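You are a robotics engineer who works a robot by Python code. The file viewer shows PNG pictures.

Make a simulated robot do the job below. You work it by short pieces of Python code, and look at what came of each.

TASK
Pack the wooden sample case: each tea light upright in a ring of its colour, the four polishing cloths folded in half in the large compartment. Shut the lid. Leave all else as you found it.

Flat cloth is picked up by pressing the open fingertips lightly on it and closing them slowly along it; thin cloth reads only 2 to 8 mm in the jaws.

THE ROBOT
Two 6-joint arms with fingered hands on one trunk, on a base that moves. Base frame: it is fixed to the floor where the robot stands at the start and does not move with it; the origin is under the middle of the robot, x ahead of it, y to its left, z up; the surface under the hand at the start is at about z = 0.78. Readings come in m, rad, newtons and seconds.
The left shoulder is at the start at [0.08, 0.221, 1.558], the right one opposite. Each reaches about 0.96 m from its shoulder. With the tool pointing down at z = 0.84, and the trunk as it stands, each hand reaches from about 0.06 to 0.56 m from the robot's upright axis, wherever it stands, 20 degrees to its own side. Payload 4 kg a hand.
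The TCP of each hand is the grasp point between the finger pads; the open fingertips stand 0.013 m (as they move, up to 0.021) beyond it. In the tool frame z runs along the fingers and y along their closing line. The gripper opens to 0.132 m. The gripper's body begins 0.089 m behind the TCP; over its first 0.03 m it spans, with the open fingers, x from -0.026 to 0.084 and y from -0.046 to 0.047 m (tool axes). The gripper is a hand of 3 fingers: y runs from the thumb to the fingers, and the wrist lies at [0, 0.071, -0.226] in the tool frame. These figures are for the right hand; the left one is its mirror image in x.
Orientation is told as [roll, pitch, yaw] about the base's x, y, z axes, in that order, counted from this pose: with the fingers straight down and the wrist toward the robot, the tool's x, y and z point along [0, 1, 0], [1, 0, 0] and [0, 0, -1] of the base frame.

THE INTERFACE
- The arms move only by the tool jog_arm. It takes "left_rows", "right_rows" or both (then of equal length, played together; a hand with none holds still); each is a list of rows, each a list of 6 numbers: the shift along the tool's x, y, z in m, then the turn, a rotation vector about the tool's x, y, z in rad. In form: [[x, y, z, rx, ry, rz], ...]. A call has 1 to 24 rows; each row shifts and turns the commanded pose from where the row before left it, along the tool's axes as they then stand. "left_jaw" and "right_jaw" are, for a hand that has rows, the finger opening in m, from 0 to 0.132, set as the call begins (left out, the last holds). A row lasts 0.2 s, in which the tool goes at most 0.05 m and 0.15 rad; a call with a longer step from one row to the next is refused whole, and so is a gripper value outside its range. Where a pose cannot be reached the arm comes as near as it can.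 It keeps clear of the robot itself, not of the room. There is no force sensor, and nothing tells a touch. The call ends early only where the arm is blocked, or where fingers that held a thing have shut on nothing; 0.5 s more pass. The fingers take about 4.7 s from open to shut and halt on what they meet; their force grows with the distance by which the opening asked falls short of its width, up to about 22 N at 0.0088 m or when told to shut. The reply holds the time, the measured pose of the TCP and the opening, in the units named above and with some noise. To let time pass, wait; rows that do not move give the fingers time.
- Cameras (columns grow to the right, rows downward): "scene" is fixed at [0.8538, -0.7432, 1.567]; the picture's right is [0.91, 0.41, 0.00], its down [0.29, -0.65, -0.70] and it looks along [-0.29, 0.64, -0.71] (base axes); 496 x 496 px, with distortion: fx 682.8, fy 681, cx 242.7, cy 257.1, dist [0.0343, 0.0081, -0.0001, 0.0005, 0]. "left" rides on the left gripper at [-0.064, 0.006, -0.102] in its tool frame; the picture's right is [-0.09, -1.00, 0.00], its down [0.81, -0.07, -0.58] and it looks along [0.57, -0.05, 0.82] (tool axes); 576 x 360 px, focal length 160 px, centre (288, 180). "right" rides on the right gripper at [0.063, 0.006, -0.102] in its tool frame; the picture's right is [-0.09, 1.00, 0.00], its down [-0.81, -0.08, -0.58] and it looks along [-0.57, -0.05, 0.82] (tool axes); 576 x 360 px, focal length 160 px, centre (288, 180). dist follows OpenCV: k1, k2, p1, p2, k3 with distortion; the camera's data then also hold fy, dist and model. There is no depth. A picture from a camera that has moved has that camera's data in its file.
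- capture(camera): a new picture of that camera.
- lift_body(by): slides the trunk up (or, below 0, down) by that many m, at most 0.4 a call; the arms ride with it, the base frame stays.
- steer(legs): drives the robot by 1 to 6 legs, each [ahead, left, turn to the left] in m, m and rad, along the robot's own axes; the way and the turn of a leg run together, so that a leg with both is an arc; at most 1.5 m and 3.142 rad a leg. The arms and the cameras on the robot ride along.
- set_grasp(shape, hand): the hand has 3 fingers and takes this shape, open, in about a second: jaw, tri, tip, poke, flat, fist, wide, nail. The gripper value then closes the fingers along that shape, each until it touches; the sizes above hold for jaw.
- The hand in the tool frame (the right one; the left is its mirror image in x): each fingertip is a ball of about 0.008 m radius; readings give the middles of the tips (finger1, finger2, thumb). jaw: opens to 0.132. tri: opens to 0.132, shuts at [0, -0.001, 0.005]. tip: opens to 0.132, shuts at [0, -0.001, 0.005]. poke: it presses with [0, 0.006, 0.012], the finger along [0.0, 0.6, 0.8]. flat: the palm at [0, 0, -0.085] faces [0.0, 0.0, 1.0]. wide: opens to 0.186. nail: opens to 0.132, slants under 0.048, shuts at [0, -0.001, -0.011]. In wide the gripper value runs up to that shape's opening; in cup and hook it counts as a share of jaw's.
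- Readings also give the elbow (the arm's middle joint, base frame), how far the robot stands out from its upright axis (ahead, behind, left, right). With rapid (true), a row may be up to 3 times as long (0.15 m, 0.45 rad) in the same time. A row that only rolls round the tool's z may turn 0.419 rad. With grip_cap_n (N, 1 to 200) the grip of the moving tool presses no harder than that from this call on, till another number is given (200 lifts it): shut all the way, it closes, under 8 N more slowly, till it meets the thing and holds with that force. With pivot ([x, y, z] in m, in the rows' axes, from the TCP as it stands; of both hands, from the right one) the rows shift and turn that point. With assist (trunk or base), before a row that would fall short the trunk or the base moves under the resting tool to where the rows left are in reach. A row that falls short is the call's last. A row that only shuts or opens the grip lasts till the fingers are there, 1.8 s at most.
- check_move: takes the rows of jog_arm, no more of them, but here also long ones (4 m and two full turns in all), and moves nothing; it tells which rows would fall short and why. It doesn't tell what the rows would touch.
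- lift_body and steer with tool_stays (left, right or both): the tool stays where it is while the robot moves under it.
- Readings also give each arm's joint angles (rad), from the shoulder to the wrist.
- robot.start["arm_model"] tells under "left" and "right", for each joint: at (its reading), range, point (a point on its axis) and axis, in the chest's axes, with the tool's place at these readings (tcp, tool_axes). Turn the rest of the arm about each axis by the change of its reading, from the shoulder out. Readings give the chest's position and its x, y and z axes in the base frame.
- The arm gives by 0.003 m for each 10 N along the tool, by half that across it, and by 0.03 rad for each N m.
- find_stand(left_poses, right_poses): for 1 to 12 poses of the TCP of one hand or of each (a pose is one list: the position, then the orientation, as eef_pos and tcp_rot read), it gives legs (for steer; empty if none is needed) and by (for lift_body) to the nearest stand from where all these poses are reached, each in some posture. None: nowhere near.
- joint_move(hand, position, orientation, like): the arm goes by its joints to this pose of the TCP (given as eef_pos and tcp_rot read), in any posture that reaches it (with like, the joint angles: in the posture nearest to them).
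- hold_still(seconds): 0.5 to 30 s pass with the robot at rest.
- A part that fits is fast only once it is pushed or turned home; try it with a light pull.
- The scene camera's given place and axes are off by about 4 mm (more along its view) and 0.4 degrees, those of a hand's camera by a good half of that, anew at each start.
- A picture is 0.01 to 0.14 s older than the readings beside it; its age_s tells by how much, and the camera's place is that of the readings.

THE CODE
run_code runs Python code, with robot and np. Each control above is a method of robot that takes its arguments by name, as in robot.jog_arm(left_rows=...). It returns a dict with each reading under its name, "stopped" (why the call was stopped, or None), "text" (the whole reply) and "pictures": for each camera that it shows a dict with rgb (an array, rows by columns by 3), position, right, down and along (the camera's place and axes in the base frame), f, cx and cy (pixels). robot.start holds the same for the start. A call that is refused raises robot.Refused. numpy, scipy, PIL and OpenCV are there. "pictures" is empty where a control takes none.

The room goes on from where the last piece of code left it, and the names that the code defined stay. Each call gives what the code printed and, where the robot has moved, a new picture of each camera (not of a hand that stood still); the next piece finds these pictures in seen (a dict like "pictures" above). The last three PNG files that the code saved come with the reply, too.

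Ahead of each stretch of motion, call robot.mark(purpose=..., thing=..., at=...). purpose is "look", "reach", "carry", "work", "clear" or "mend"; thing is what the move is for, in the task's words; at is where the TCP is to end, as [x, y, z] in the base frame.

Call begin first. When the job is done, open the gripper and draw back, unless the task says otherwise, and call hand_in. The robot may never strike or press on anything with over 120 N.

Request:
begin()

```text
The code runs in /workdir/runs/start0.
t: 0.0
left_eef_pos: [0.6003, 0.2208, 0.9446]
left_tcp_rot: [0.0, 0.0, 0.0]
left_width: 0.1318
left_shape: jaw
left_fingertips: [[-0.0121, 0.0737, 0.0058], [0.0118, 0.074, 0.0052], [-0.0004, -0.0752, 0.0047]]
left_joint angles: [0.0, 0.688, 0.0, 0.627, 0.0, -2.012, 0.0]
left_elbow: [0.347, 0.221, 1.293]
right_eef_pos: [0.5996, -0.22, 0.9442]
right_tcp_rot: [0.002, 0.002, 0.004]
right_width: 0.1318
right_shape: jaw
right_fingertips: [[0.0114, 0.0739, 0.0053], [-0.012, 0.0735, 0.0047], [0.0001, -0.0752, 0.0035]]
right_joint angles: [-0.002, 0.688, 0.0, 0.627, 0.0, -2.012, -0.003]
right_elbow: [0.347, -0.22, 1.292]
trunk travel left (down, up): [-0.811, 0.029]
robot x, y, heading: [0.0025, 0.0038, -0.0]
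stands out: [0.73, 0.29, 0.29, 0.29]
chest position: [0.0033, 0.0, 1.5605]
chest axes: [[1.0, 0.0, -0.0021], [0.0, 1.0, 0.0], [0.0021, 0.0, 1.0]]
at 0 s; pictures: scene, right, left
```

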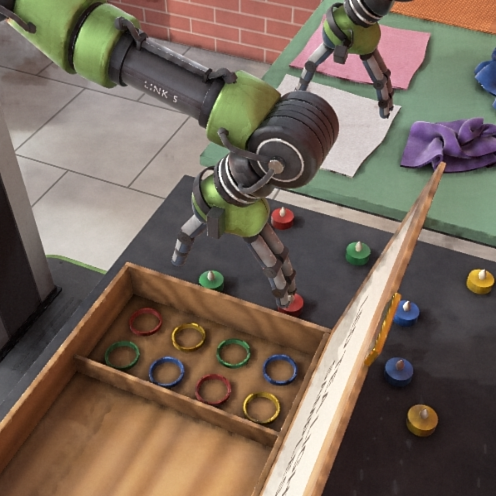

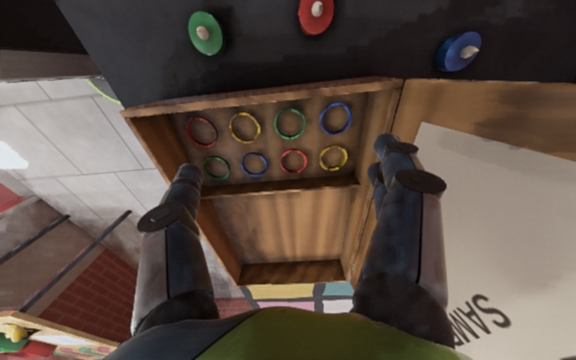

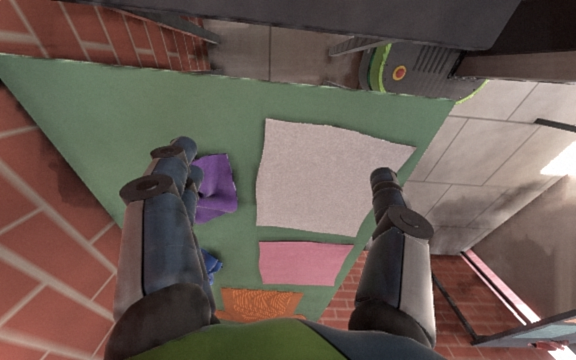

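```python
from PIL import Image
import cv2
print(robot.start.keys())
for k,v in robot.start['pictures'].items():
    print(k,{a:(b if a!='rgb' else b.shape) for a,b in v.items()})
print(robot.start['arm_model'])
def up(p,name,s=3,box=None):
    im=Image.fromarray(p['rgb'].astype(np.uint8))
    if box: im=im.crop(box)
    im=im.resize((int(im.width*s),int(im.height*s)),Image.LANCZOS); im.save(name)
P0=robot.start['pictures']
up(P0['scene'],'s.png',2.5);up(P0['right'],'r.png',2.5);up(P0['left'],'l.png',2.5)
```

```text
dict_keys(['stopped', 'text', 't', 'left_eef_pos', 'left_tcp_rot', 'left_width', 'left_shape', 'left_fingertips', 'left_joint angles', 'left_elbow', 'right_eef_pos', 'right_tcp_rot', 'right_width', 'right_shape', 'right_fingertips', 'right_joint angles', 'right_elbow', 'trunk travel left (down, up)', 'robot x, y, heading', 'stands out', 'chest position', 'chest axes', 'pictures', 'arm_model'])
scene {'position': array([ 0.8538, -0.7432,  1.567 ]), 'right': array([0.9117, 0.4109, 0.    ]), 'down': array([ 0.2931, -0.6504, -0.7008]), 'along': array([-0.288 ,  0.6389, -0.7134]), 'f': 682.8, 'cx': 242.7, 'cy': 257.1, 'fy': 681.0, 'dist': array([ 0.0343,  0.0081, -0.0001,  0.0005,  0.    ]), 'model': 'radial', 'age_s': 0.042, 'rgb': (496, 496, 3)}
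right {'position': array([ 0.6059, -0.1573,  1.047 ]), 'right': array([ 0.9961, -0.0885, -0.002 ]), 'down': array([-0.0713, -0.8157,  0.5741]), 'along': array([-0.0524, -0.5716, -0.8188]), 'f': 159.7, 'cx': 288.0, 'cy': 180.0, 'age_s': 0.041, 'rgb': (360, 576, 3)}
left {'position': array([0.6062, 0.1569, 1.0465]), 'right': array([-9.958e-01, -9.220e-02,  5.000e-04]), 'down': array([-0.075 ,  0.8145,  0.5754]), 'along': array([-0.0535,  0.5729, -0.8179]), 'f': 159.7, 'cx': 288.0, 'cy': 180.0, 'age_s': 0.017, 'rgb': (360, 576, 3)}
{'left': {'at': [-0.00017, 0.68766, 0.0, 0.62727, -0.00052, -2.01167, -0.00035], 'range': [[-1.8675, 1.8675], [-1.15192, 2.16421], [0.0, 0.0], [0.03491, 2.56563], [-2.86234, 2.86234], [-2.00713, 2.00713], [-3.00197, 3.00197]], 'point': [[0.0765, 0.2208, 0.1017], [0.0767, 0.2208, -0.0019], [0.1483, 0.2208, -0.0887], [0.3446, 0.2208, -0.267], [0.441, 0.2207, -0.3312], [0.6662, 0.2207, -0.3896], [0.6214, 0.2207, -0.4434]], 'axis': [[-0.0021, 0.0, 1.0], [-0.0002, -1.0, 0.0], [0.0, 0.0, 0.0], [-0.0002, -1.0, 0.0], [-0.968, 0.0002, 0.2509], [-0.0004, -1.0, -0.0006], [0.64, -0.0007, 0.7684]], 'slides': [False, False, False, False, False, False, False], 'tcp': [0.5963, 0.2208, -0.6154], 'tool_axes': [[0.0006, 1.0, 0.0003], [1.0, -0.0006, 0.0036], [0.0036, 0.0003, -1.0]]}, 'right': {'at': [-0.0014, 0.68679, 0.0, 0.62727, -0.0007, -2.01219, -0.00349], 'range': [[-1.8675, 1.8675], [-1.15192, 2.16421], [0.0, 0.0], [0.03491, 2.56563], [-2.86234, 2.86234], [-2.00713, 2.00713], [-3.00197, 3.00197]], 'point': [[0.0765, -0.2208, 0.1017], [0.0767, -0.2208, -0.0019], [0.1482, -0.2207, -0.0888], [0.3444, -0.2205, -0.2673], [0.4407, -0.2203, -0.3315], [0.6658, -0.22, -0.3901], [0.6209, -0.2202, -0.4438]], 'axis': [[0.0021, 0.0, -1.0], [0.0013, -1.0, 0.0], [0.0, 0.0,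 0.0], [0.0013, -1.0, 0.0], [0.9678, 0.0013, -0.2518], [0.0015, -1.0, 0.0007], [-0.6412, -0.0015, -0.7674]], 'slides': [False, False, False, False, False, False, False], 'tcp': [0.5956, -0.22, -0.6159], 'tool_axes': [[-0.0041, 1.0, 0.0015], [1.0, 0.0041, 0.0021], [0.0021, 0.0015, -1.0]]}}
at 0 s; pictures: s.png, r.png, l.png
```

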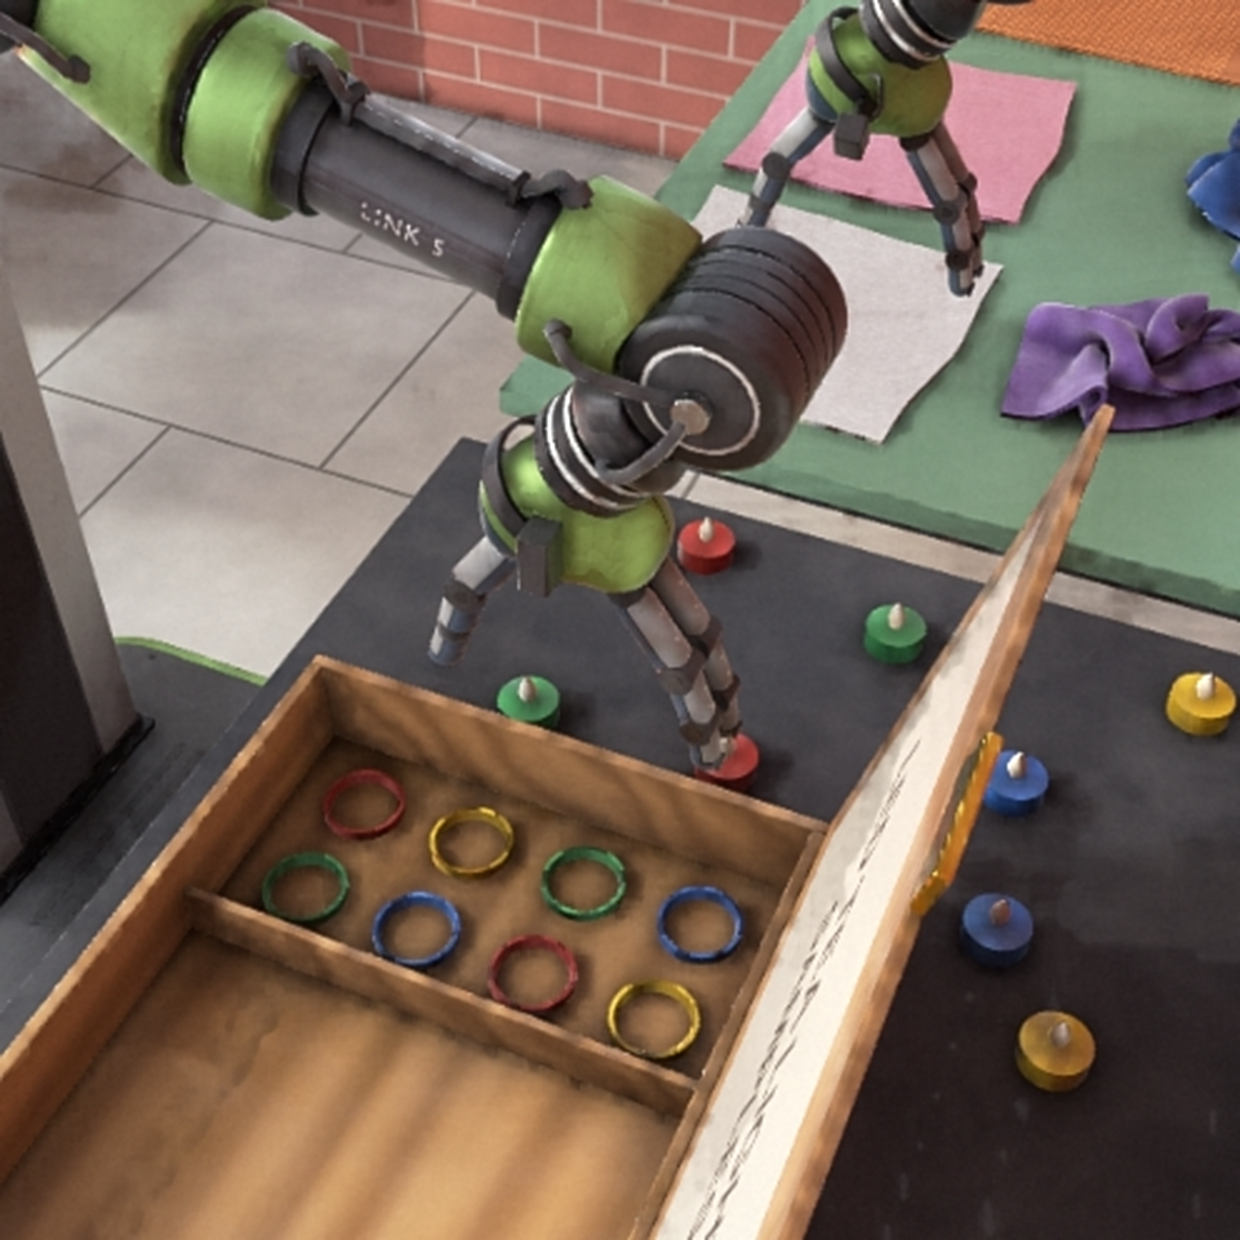

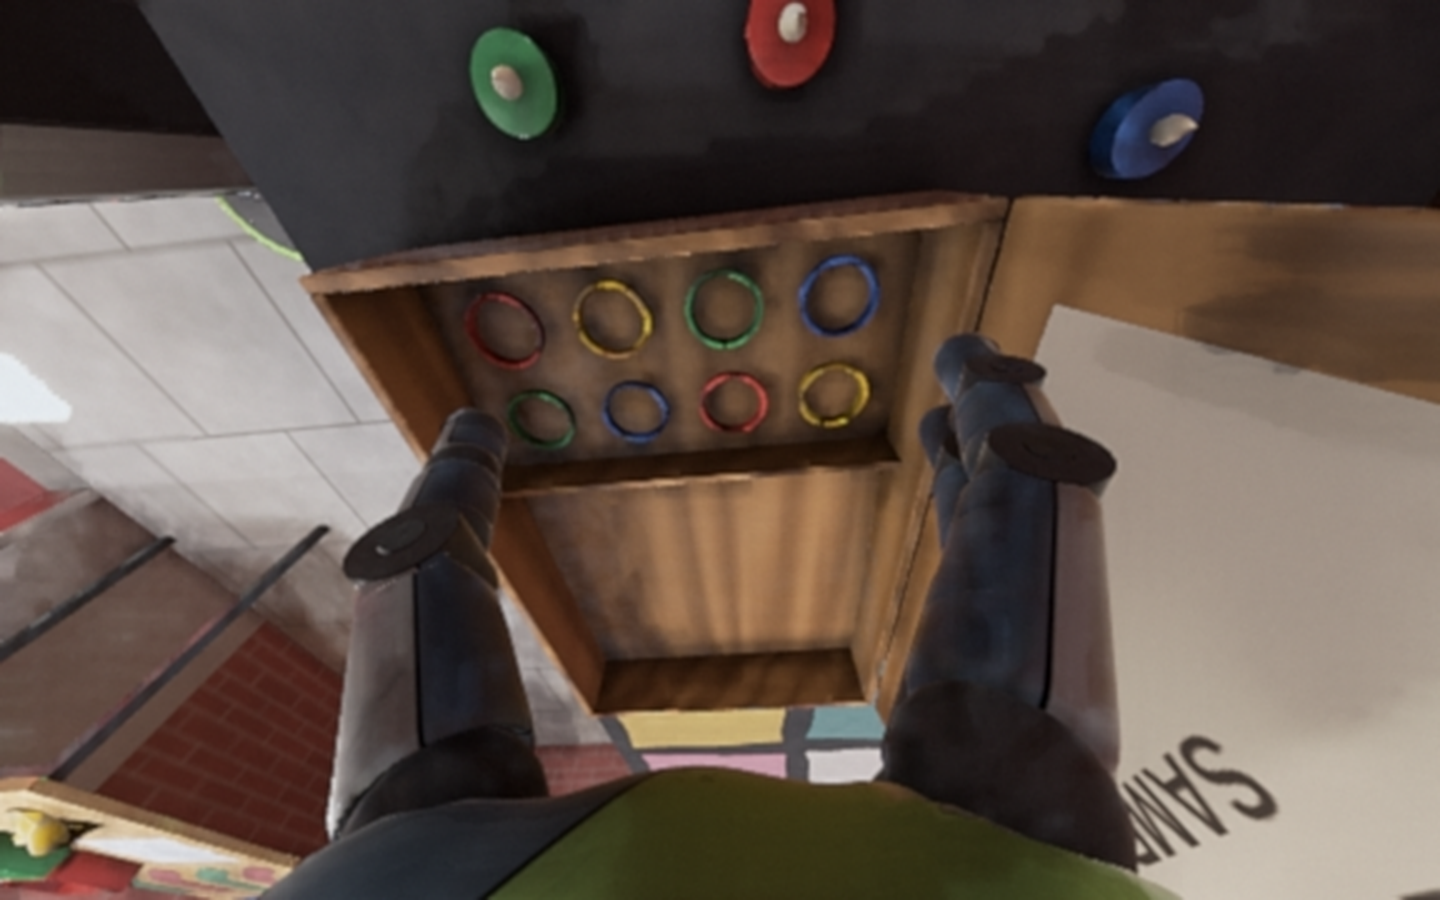

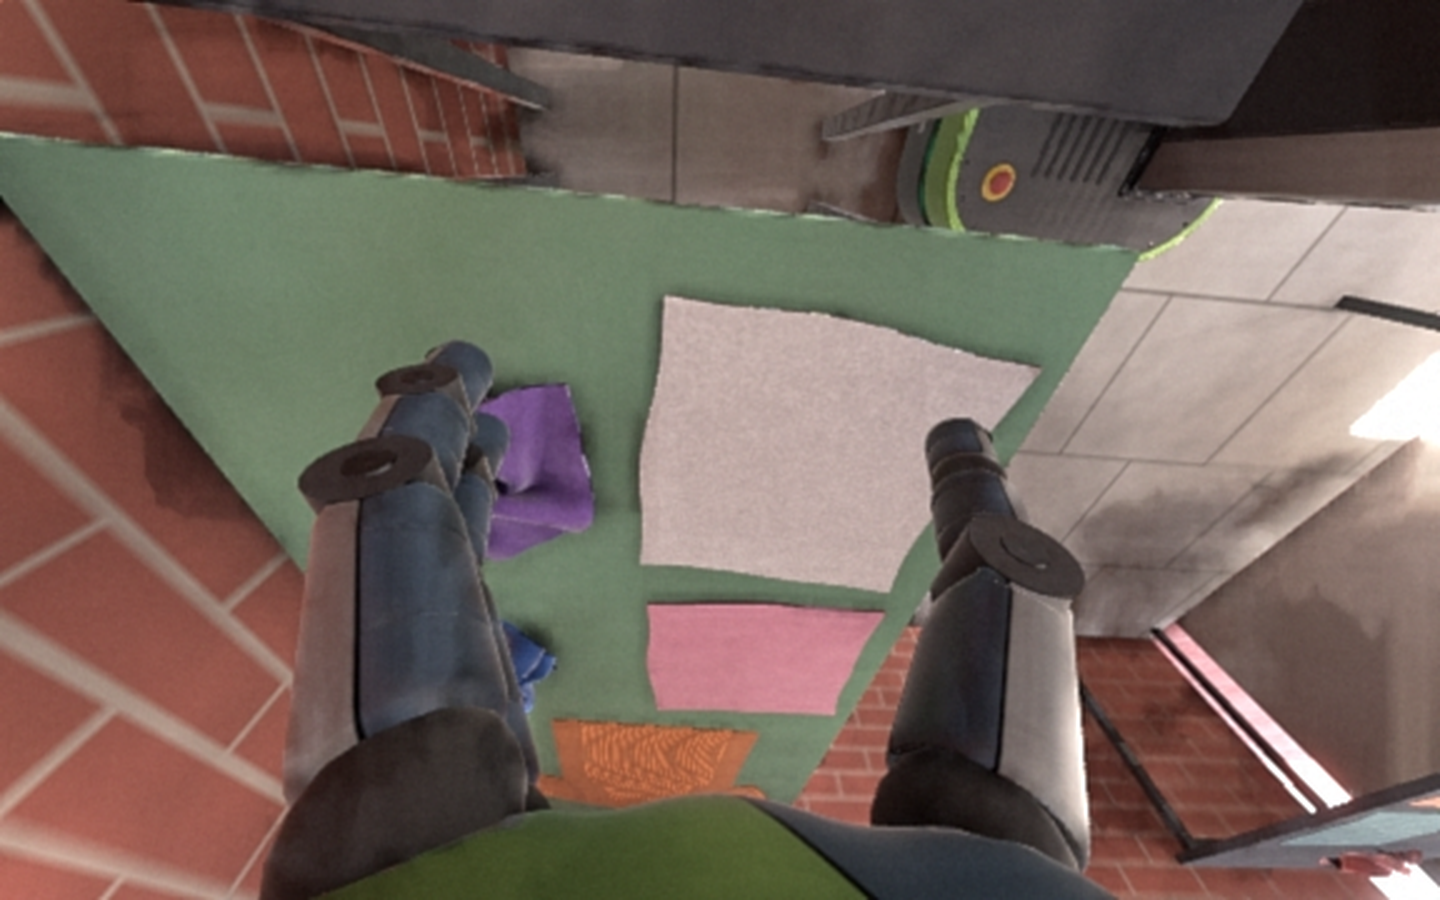

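```python
from scipy.spatial.transform import Rotation as Rot
np.set_printoptions(precision=4,suppress=True,linewidth=160)
def camK(p):
    return np.array([[p['f'],0,p['cx']],[0,p.get('fy',p['f']),p['cy']],[0,0,1.]])
def camR(p):
    return np.array([p['right'],p['down'],p['along']],float)
def ray(p,uv):
    uv=np.array(uv,float).reshape(-1,1,2)
    d=np.array(p.get('dist',np.zeros(5)),float)
    n=cv2.undistortPoints(uv,camK(p),d).reshape(-1,2)
    v=np.c_[n,np.ones(len(n))]@camR(p)
    return v/np.linalg.norm(v,axis=1,keepdims=True)
def onz(p,uv,z):
    v=ray(p,uv);o=np.array(p['position'])
    t=(z-o[2])/v[:,2]
    r=o+v*t[:,None]
    return r[0] if np.ndim(uv)==1 else r
def proj(p,X):
    X=np.array(X,float).reshape(-1,3)
    c=(X-np.array(p['position']))@camR(p).T
    d=np.array(p.get('dist',np.zeros(5)),float)
    uv,_=cv2.projectPoints(c.reshape(-1,1,3),np.zeros(3),np.zeros(3),camK(p),d)
    return uv.reshape(-1,2)
def tri(*obs):
    A=np.zeros((3,3));b=np.zeros(3);L=[]
    for p,uv in obs:
        v=ray(p,uv)[0];o=np.array(p['position']);M=np.eye(3)-np.outer(v,v);A+=M;b+=M@o;L.append((o,M))
    X=np.linalg.solve(A,b)
    return X,[round(float(np.linalg.norm(M@(X-o))),4) for o,M in L]
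S,Rr,Ll=P0['scene'],P0['right'],P0['left']
f=lambda a:(np.array(a,float)+0.5)/2.5-0.5
rs={'r1':((363,803),(505,330)),'y1':((471,842),(612,318)),'g1':((584,883),(725,309)),'b1':((700,924),(839,295)),
'g2':((305,887),(541,419)),'b2':((416,929),(636,411)),'r2':((533,973),(734,402)),'y2':((654,1020),(834,395))}
for k,(a,b) in rs.items(): print(k,*tri((S,f(a)),(Rr,f(b))))
print('case corner near-left',*tri((S,f((319,656))),(Rr,f((300,279)))))
print('case corner far-left',*tri((S,f((829,826))),(Rr,f((1008,198)))))
print('divider near',*tri((S,f((190,892))),(Rr,f((500,494)))))
print('divider far',*tri((S,f((695,1085))),(Rr,f((897,461)))))
print('green tip',*tri((S,f((526,680))),(Rr,f((500,76)))))
print('blue tip',*tri((S,f((1019,753))),(Rr,f((1197,125)))))
print('white c',*tri((S,f((880,443))),(Ll,f((665,296)))))
print('white c',*tri((S,f((1002,266))),(Ll,f((641,564)))))
print('white c',*tri((S,f((717,186))),(Ll,f((888,592)))))
print('pink c',*tri((S,f((1019,222))),(Ll,f((648,604)))))
print('pink c',*tri((S,f((1076,83))),(Ll,f((657,709)))))
print('pink c',*tri((S,f((724,163))),(Ll,f((885,612)))))
print('green table corner',*tri((S,f((501,388))),(Ll,f((1139,253)))))
print('black table corner',*tri((S,f((464,438))),(Ll,f((1226,122)))))
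print('purple',*tri((S,f((1002,414))),(Ll,f((567,384)))))
```

```text
r1 [ 0.4637 -0.2276  0.7948] [0.0022, 0.0022]
y1 [ 0.5329 -0.2265  0.7926] [0.0025, 0.0025]
g1 [ 0.6041 -0.2269  0.7925] [0.0024, 0.0024]
b1 [ 0.6739 -0.2252  0.7908] [0.0018, 0.0018]
g2 [ 0.4642 -0.2931  0.7949] [0.0025, 0.0025]
b2 [ 0.5341 -0.2928  0.7942] [0.0023, 0.0023]
r2 [ 0.6047 -0.2922  0.7933] [0.002, 0.002]
y2 [ 0.6753 -0.2927  0.7935] [0.0018, 0.0018]
case corner near-left [ 0.4148 -0.1809  0.8541] [0.0024, 0.0024]
case corner far-left [ 0.7266 -0.1765  0.8477] [0.0014, 0.0014]
divider near [ 0.4262 -0.3379  0.8233] [0.0009, 0.0009]
divider far [ 0.7149 -0.334   0.8214] [0.001, 0.001]
green tip [ 0.5147 -0.1151  0.8117] [0.0017, 0.0017]
blue tip [ 0.793  -0.1415  0.8774] [0.0282, 0.0282]
white c [0.6346 0.2245 0.7852] [0.0004, 0.0004]
white c [0.6548 0.4799 0.7886] [0.0006, 0.0006]
white c [0.3946 0.5071 0.7846] [0.0004, 0.0004]
pink c [0.6496 0.551  0.7866] [0.0008, 0.0008]
pink c [0.6382 0.7949 0.7926] [0.0014, 0.0014]
pink c [0.3892 0.5368 0.7893] [0.0002, 0.0002]
green table corner [0.3519 0.1744 0.7818] [0.0001, 0.0001]
black table corner [0.3513 0.1126 0.7806] [0.0021, 0.0021]
purple [0.7051 0.2927 0.7849] [0.0009, 0.0009]
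at 0 s; pictures: none, as the robot has not moved
```

```python
from PIL import ImageDraw
def topdown(p,z,xr,yr,res=0.001,name=None,grid=0.1,marks=[]):
    xs=np.arange(xr[1],xr[0],-res);ys=np.arange(yr[1],yr[0],-res)
    X,Y=np.meshgrid(xs,ys,indexing='ij')
    Pw=np.stack([X,Y,np.full_like(X,z)],-1).reshape(-1,3)
    c=(Pw-np.array(p['position']))@camR(p).T
    zz=np.maximum(c[:,2],1e-3);x=c[:,0]/zz;y=c[:,1]/zz
    if 'dist' in p:
        k1,k2,p1,p2,k3=p['dist'];r2=x*x+y*y;s=1+k1*r2+k2*r2*r2
        x,y=x*s+2*p1*x*y+p2*(r2+2*x*x),y*s+p1*(r2+2*y*y)+2*p2*x*y
    u=(p['f']*x+p['cx']).reshape(X.shape).astype(np.float32);v=(p.get('fy',p['f'])*y+p['cy']).reshape(X.shape).astype(np.float32)
    u[(c[:,2]<0.01).reshape(X.shape)]=-10
    im=cv2.remap(p['rgb'].astype(np.uint8),u,v,cv2.INTER_CUBIC)
    if name:
        I=Image.fromarray(im);d=ImageDraw.Draw(I,'RGBA')
        if grid:
            for gx in np.arange(np.ceil(xr[0]/grid)*grid,xr[1],grid):
                r=(xr[1]-gx)/res;d.line([(0,r),(I.width,r)],fill=(255,255,0,70));d.text((2,r),f'{gx:.2f}',fill=(255,255,0))
            for gy in np.arange(np.ceil(yr[0]/grid)*grid,yr[1],grid):
                r=(yr[1]-gy)/res;d.line([(r,0),(r,I.height)],fill=(255,255,0,70));d.text((r+2,2),f'{gy:.2f}',fill=(255,255,0))
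        for m in marks:
            r=(xr[1]-m[0])/res;cc=(yr[1]-m[1])/res;d.line([(cc-4,r),(cc+4,r)],fill=(0,255,255));d.line([(cc,r-4),(cc,r+4)],fill=(0,255,255))
        I.save(name)
    return im
topdown(S,0.785,(0.25,1.15),(-0.7,1.1),0.0012,'a.png')
topdown(Ll,0.785,(0.25,1.3),(0.0,1.7),0.0012,'b.png')
topdown(Rr,0.79,(0.25,1.15),(-0.9,0.0),0.001,'c.png');
```

```text
at 0 s; pictures: a.png, b.png, c.png
```

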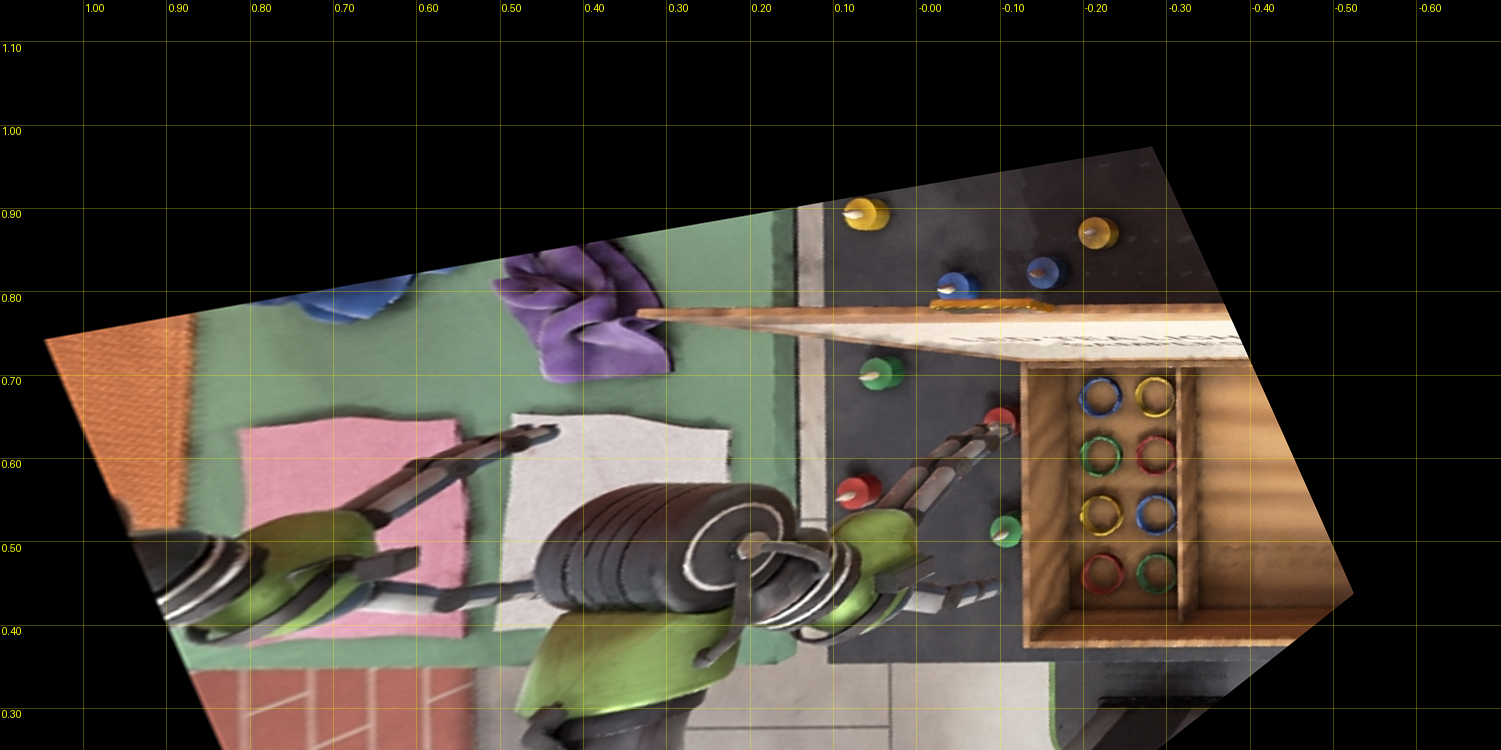

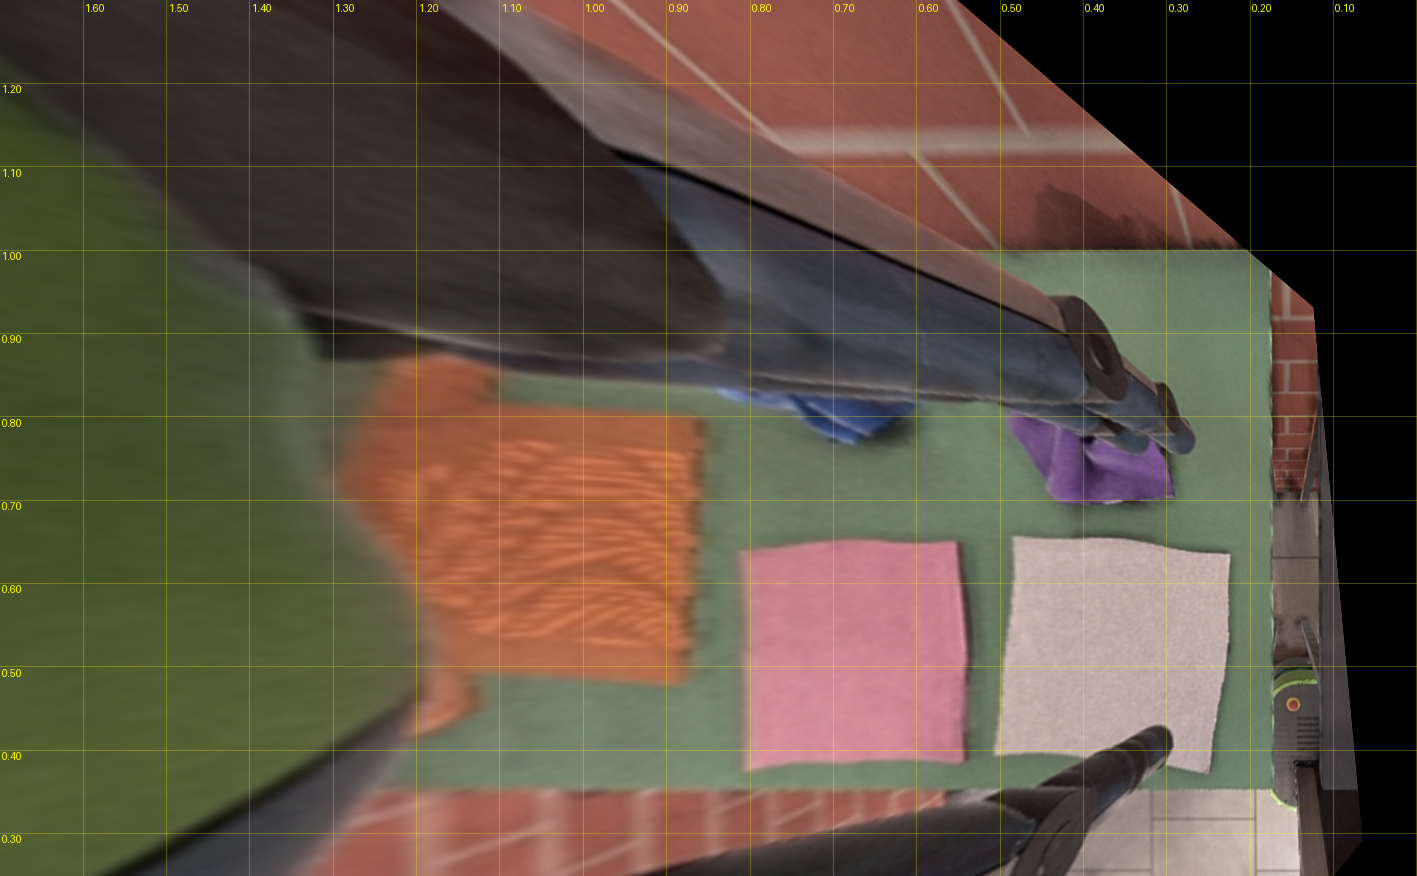

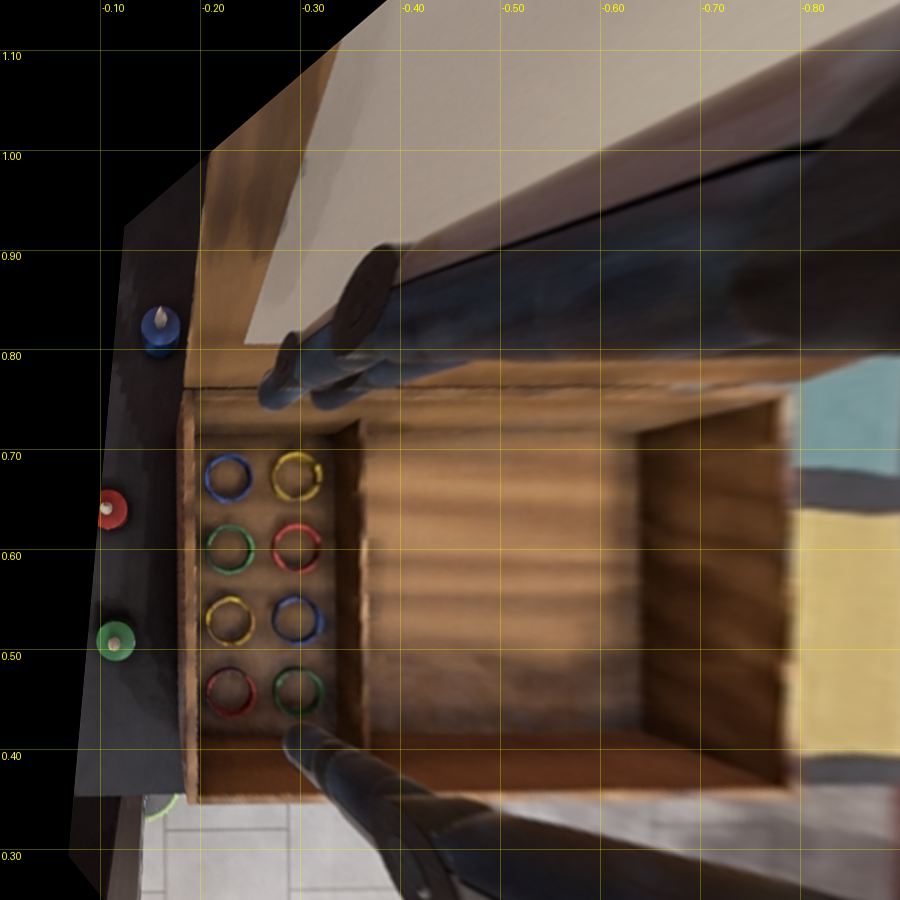

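```python
AM=robot.start['arm_model']
def rotv(v): return Rot.from_rotvec(v).as_matrix()
R0=np.array([[0,1,0],[1,0,0],[0,0,-1.]]).T
def rpy2R(r): return Rot.from_euler('xyz',r).as_matrix()@R0
def R2rpy(R): return Rot.from_matrix(R@R0.T).as_euler('xyz')
class Arm:
    def __init__(s,h):
        m=AM[h];s.h=h;s.at=np.array(m['at']);s.rng=np.array(m['range']);s.pt=np.array(m['point']);s.ax=np.array(m['axis'])
        n=np.linalg.norm(s.ax,axis=1);n[n==0]=1;s.ax=s.ax/n[:,None]
        s.tcp=np.array(m['tcp']);U,_,Vt=np.linalg.svd(np.array(m['tool_axes']).T);s.Rt=U@Vt
        s.idx=[0,1,3,4,5,6]
    def fk(s,q,full=False):
        R=np.eye(3);t=np.zeros(3);pts=[];axs=[]
        for i in range(7):
            p=R@s.pt[i]+t;a=R@s.ax[i];pts.append(p);axs.append(a)
            if i==2: continue
            th=q[i]-s.at[i];K=np.array([[0,-a[2],a[1]],[a[2],0,-a[0]],[-a[1],a[0],0]])
            Q=np.eye(3)+np.sin(th)*K+(1-np.cos(th))*K@K
            R=Q@R;t=Q@(t-p)+p
        if full: return R@s.tcp+t,R@s.Rt,np.array(pts),np.array(axs)
        return R@s.tcp+t,R@s.Rt
    def ik(s,p,R,q0,it=60):
        q=np.array(q0,float)
        for k in range(it):
            pp,RR,pts,axs=s.fk(q,True)
            e=np.r_[p-pp,0.3*Rot.from_matrix(R@RR.T).as_rotvec()]
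            if np.linalg.norm(e)<2e-4: break
            J=np.array([np.r_[np.cross(axs[i],pp-pts[i]),0.3*axs[i]] for i in s.idx]).T
            dq=J.T@np.linalg.solve(J@J.T+1e-4*np.eye(6),e)
            m=np.abs(dq).max()
            if m>0.4: dq*=0.4/m
            q[s.idx]+=dq;q=np.clip(q,s.rng[:,0],s.rng[:,1])
        return q,float(np.linalg.norm(e))
ARM={h:Arm(h) for h in('left','right')}
st=robot.start
cp=np.array(st['chest position']);cR=np.array(st['chest axes']).T
I=Image.fromarray(S['rgb'].astype(np.uint8)).resize((1240,1240),Image.LANCZOS);d=ImageDraw.Draw(I)
def dr(d,p,X,s=2.5,col=(255,0,0)):
    uv=(proj(p,X)+0.5)*s-0.5
    if len(uv)>1:d.line([tuple(a) for a in uv],fill=col)
    else: d.ellipse([uv[0,0]-3,uv[0,1]-3,uv[0,0]+3,uv[0,1]+3],outline=col)
for h in ARM:
    p,R,pts,axs=ARM[h].fk(st[h+'_joint angles'],True)
    W=pts@cR.T+cp;print(h,cR@p+cp,W)
    dr(d,S,np.r_[W[3:],[cR@p+cp]])
    for w in W[3:]: dr(d,S,w)
    a=np.linspace(0,2*np.pi,40)
    for off in(-0.05,0.05):
        dr(d,S,W[5]+np.c_[0.045*np.cos(a),off+0*a,0.045*np.sin(a)],col=(0,255,255))
    for t in st[h+'_fingertips']: dr(d,S,np.array(st[h+'_eef_pos'])+rpy2R(st[h+'_tcp_rot'])@np.array(t),col=(255,255,0))
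I.save('a.png')
print('legs',onz(Ll,f((826,130)),0),onz(Ll,f((812,205)),0),onz(Ll,f((548,100)),0),onz(Ll,f((545,178)),0))
print('wall',onz(Ll,f((520,60)),0),onz(Ll,f((525,170)),0))
print('col',tri((S,f((155,722))),(Ll,f((1122,190)))))
print('base rim',tri((S,f((120,640))),(Ll,f((1218,202)))))
for z in (0.2,0.25,0.3): print(z,onz(Ll,f((1122,190)),z),onz(Ll,f((1160,130)),z),onz(Ll,f((948,180)),z),onz(S,f((155,722)),z))
# lid top corner on plane y=-0.178
def ony(p,uv,y):
    v=ray(p,uv)[0];o=np.array(p['position']);return o+v*(y-o[1])/v[1]
def onx(p,uv,x):
    v=ray(p,uv)[0];o=np.array(p['position']);return o+v*(x-o[0])/v[0]
print('lid corner',ony(S,f((1103,405)),-0.177),ony(S,f((1115,409)),-0.177))
print('far right corners',onz(Rr,f((590,712)),0.85),onz(Rr,f((872,705)),0.85),onz(Rr,f((606,660)),0.788),onz(Rr,f((850,648)),0.788))
```

```text
left [0.5983 0.2208 0.944 ] [[0.08   0.2208 1.662 ]
 [0.08   0.2208 1.5584]
 [0.1514 0.2208 1.4715]
 [0.3474 0.2208 1.2929]
 [0.4437 0.2208 1.2285]
 [0.6688 0.2208 1.1696]
 [0.6239 0.2208 1.1159]]
right [ 0.5983 -0.2196  0.9439] [[ 0.08   -0.2208  1.662 ]
 [ 0.08   -0.2208  1.5584]
 [ 0.1514 -0.2207  1.4715]
 [ 0.3475 -0.2203  1.2928]
 [ 0.4437 -0.2201  1.2285]
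 [ 0.6687 -0.2196  1.1696]
 [ 0.6238 -0.2198  1.116 ]]
legs [0.3971 0.0704 0.    ] [0.3964 0.202  0.    ] [0.9567 0.0757 0.    ] [0.983  0.2062 0.    ]
wall [1.0006 0.0221 0.    ] [1.0234 0.1957 0.    ]
col (array([-0.0403,  0.1233,  0.2768]), [0.0015, 0.0015])
base rim (array([-0.0634,  0.1266,  0.3972]), [0.0135, 0.0135])
0.2 [-0.107   0.1202  0.2   ] [-0.1141  0.0359  0.2   ] [0.2071 0.1345 0.2   ] [-0.0916  0.174   0.2   ]
0.25 [-0.0649  0.1224  0.25  ] [-0.0715  0.0431  0.25  ] [0.2307 0.1358 0.25  ] [-0.057   0.1404  0.25  ]
0.3 [-0.0228  0.1245  0.3   ] [-0.029   0.0502  0.3   ] [0.2543 0.1372 0.3   ] [-0.0224  0.1069  0.3   ]
lid corner [ 0.8102 -0.177   1.1562] [ 0.815  -0.177   1.1557]
far right corners [ 0.4166 -0.6365  0.85  ] [ 0.7272 -0.6453  0.85  ] [ 0.4176 -0.6448  0.788 ] [ 0.7194 -0.6422  0.788 ]
at 0 s; pictures: a.png
```

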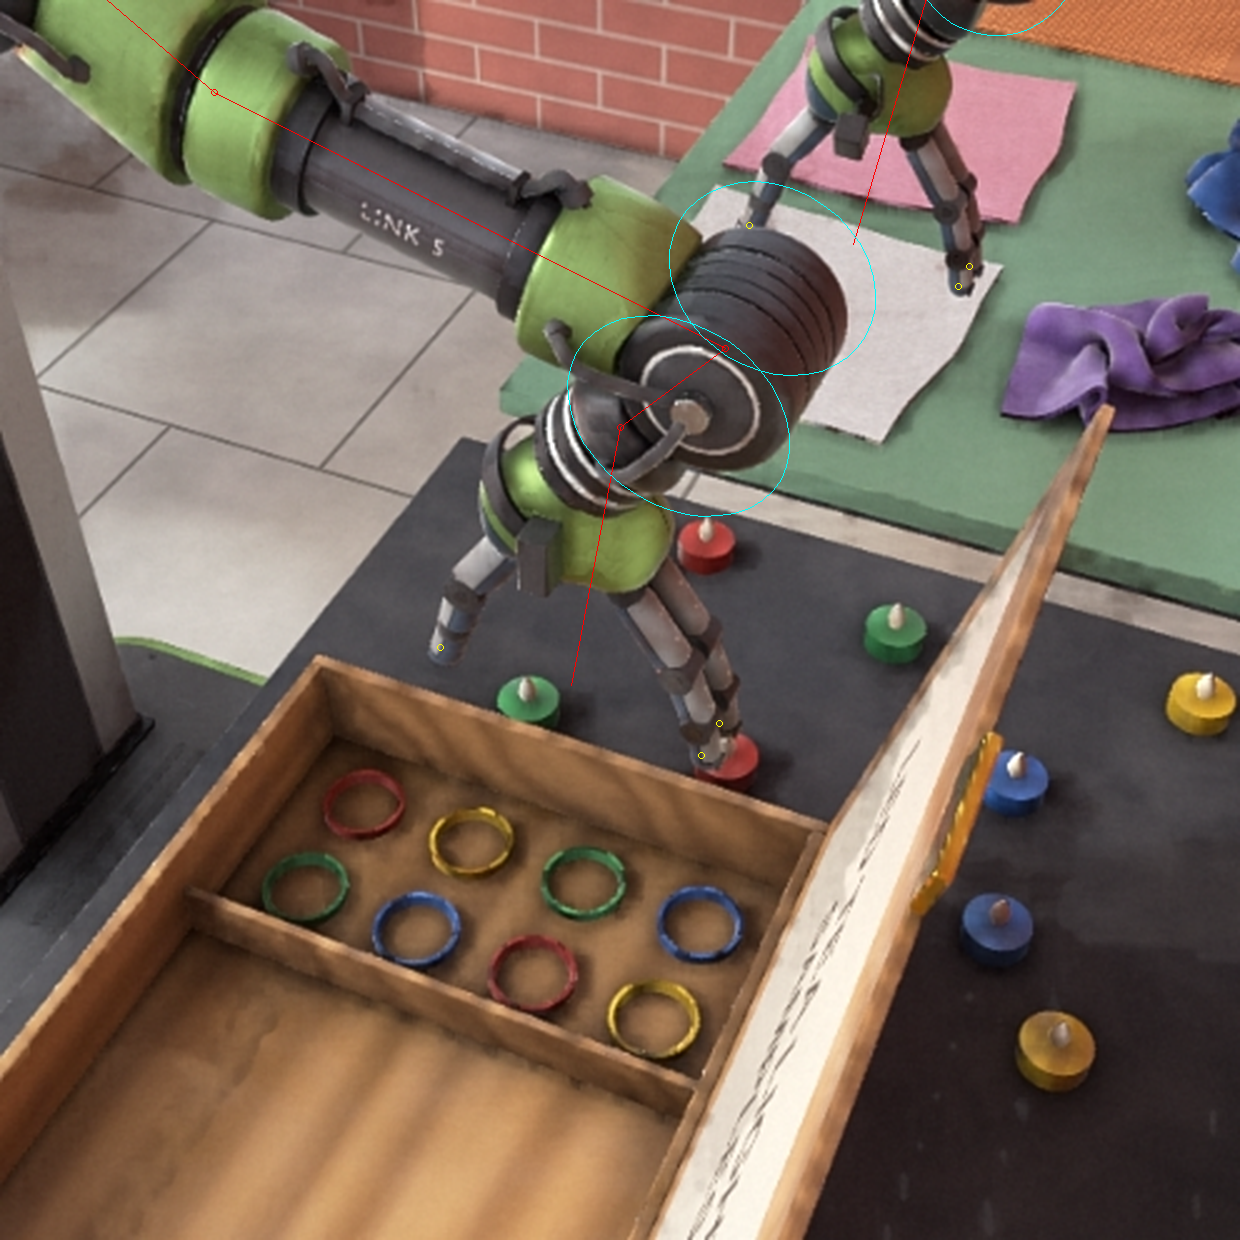

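```python
import time
topdown(Ll,0.277,(-0.4,0.5),(-0.1,0.5),0.001,'a.png')
# several captures averaged for lower grain
def avgcap(cam,n=4):
    ps=[robot.capture(camera=cam)['pictures'][cam] for i in range(n)]
    p=dict(ps[0]);p['rgb']=np.mean([q['rgb'].astype(float) for q in ps],0)
    for k in('position','right','down','along'): p[k]=np.mean([q[k] for q in ps],0)
    return p
S1=avgcap('scene');R1=avgcap('right');L1=avgcap('left')
up(S1,'b.png',7,(340,230,496,450));up(S1,'c.png',6,(90,190,320,430))
print(R1['position'],L1['position'])
```

```text
[ 0.6059 -0.1573  1.047 ] [0.6062 0.1569 1.0465]
at 0 s; pictures: a.png, b.png, c.png
```

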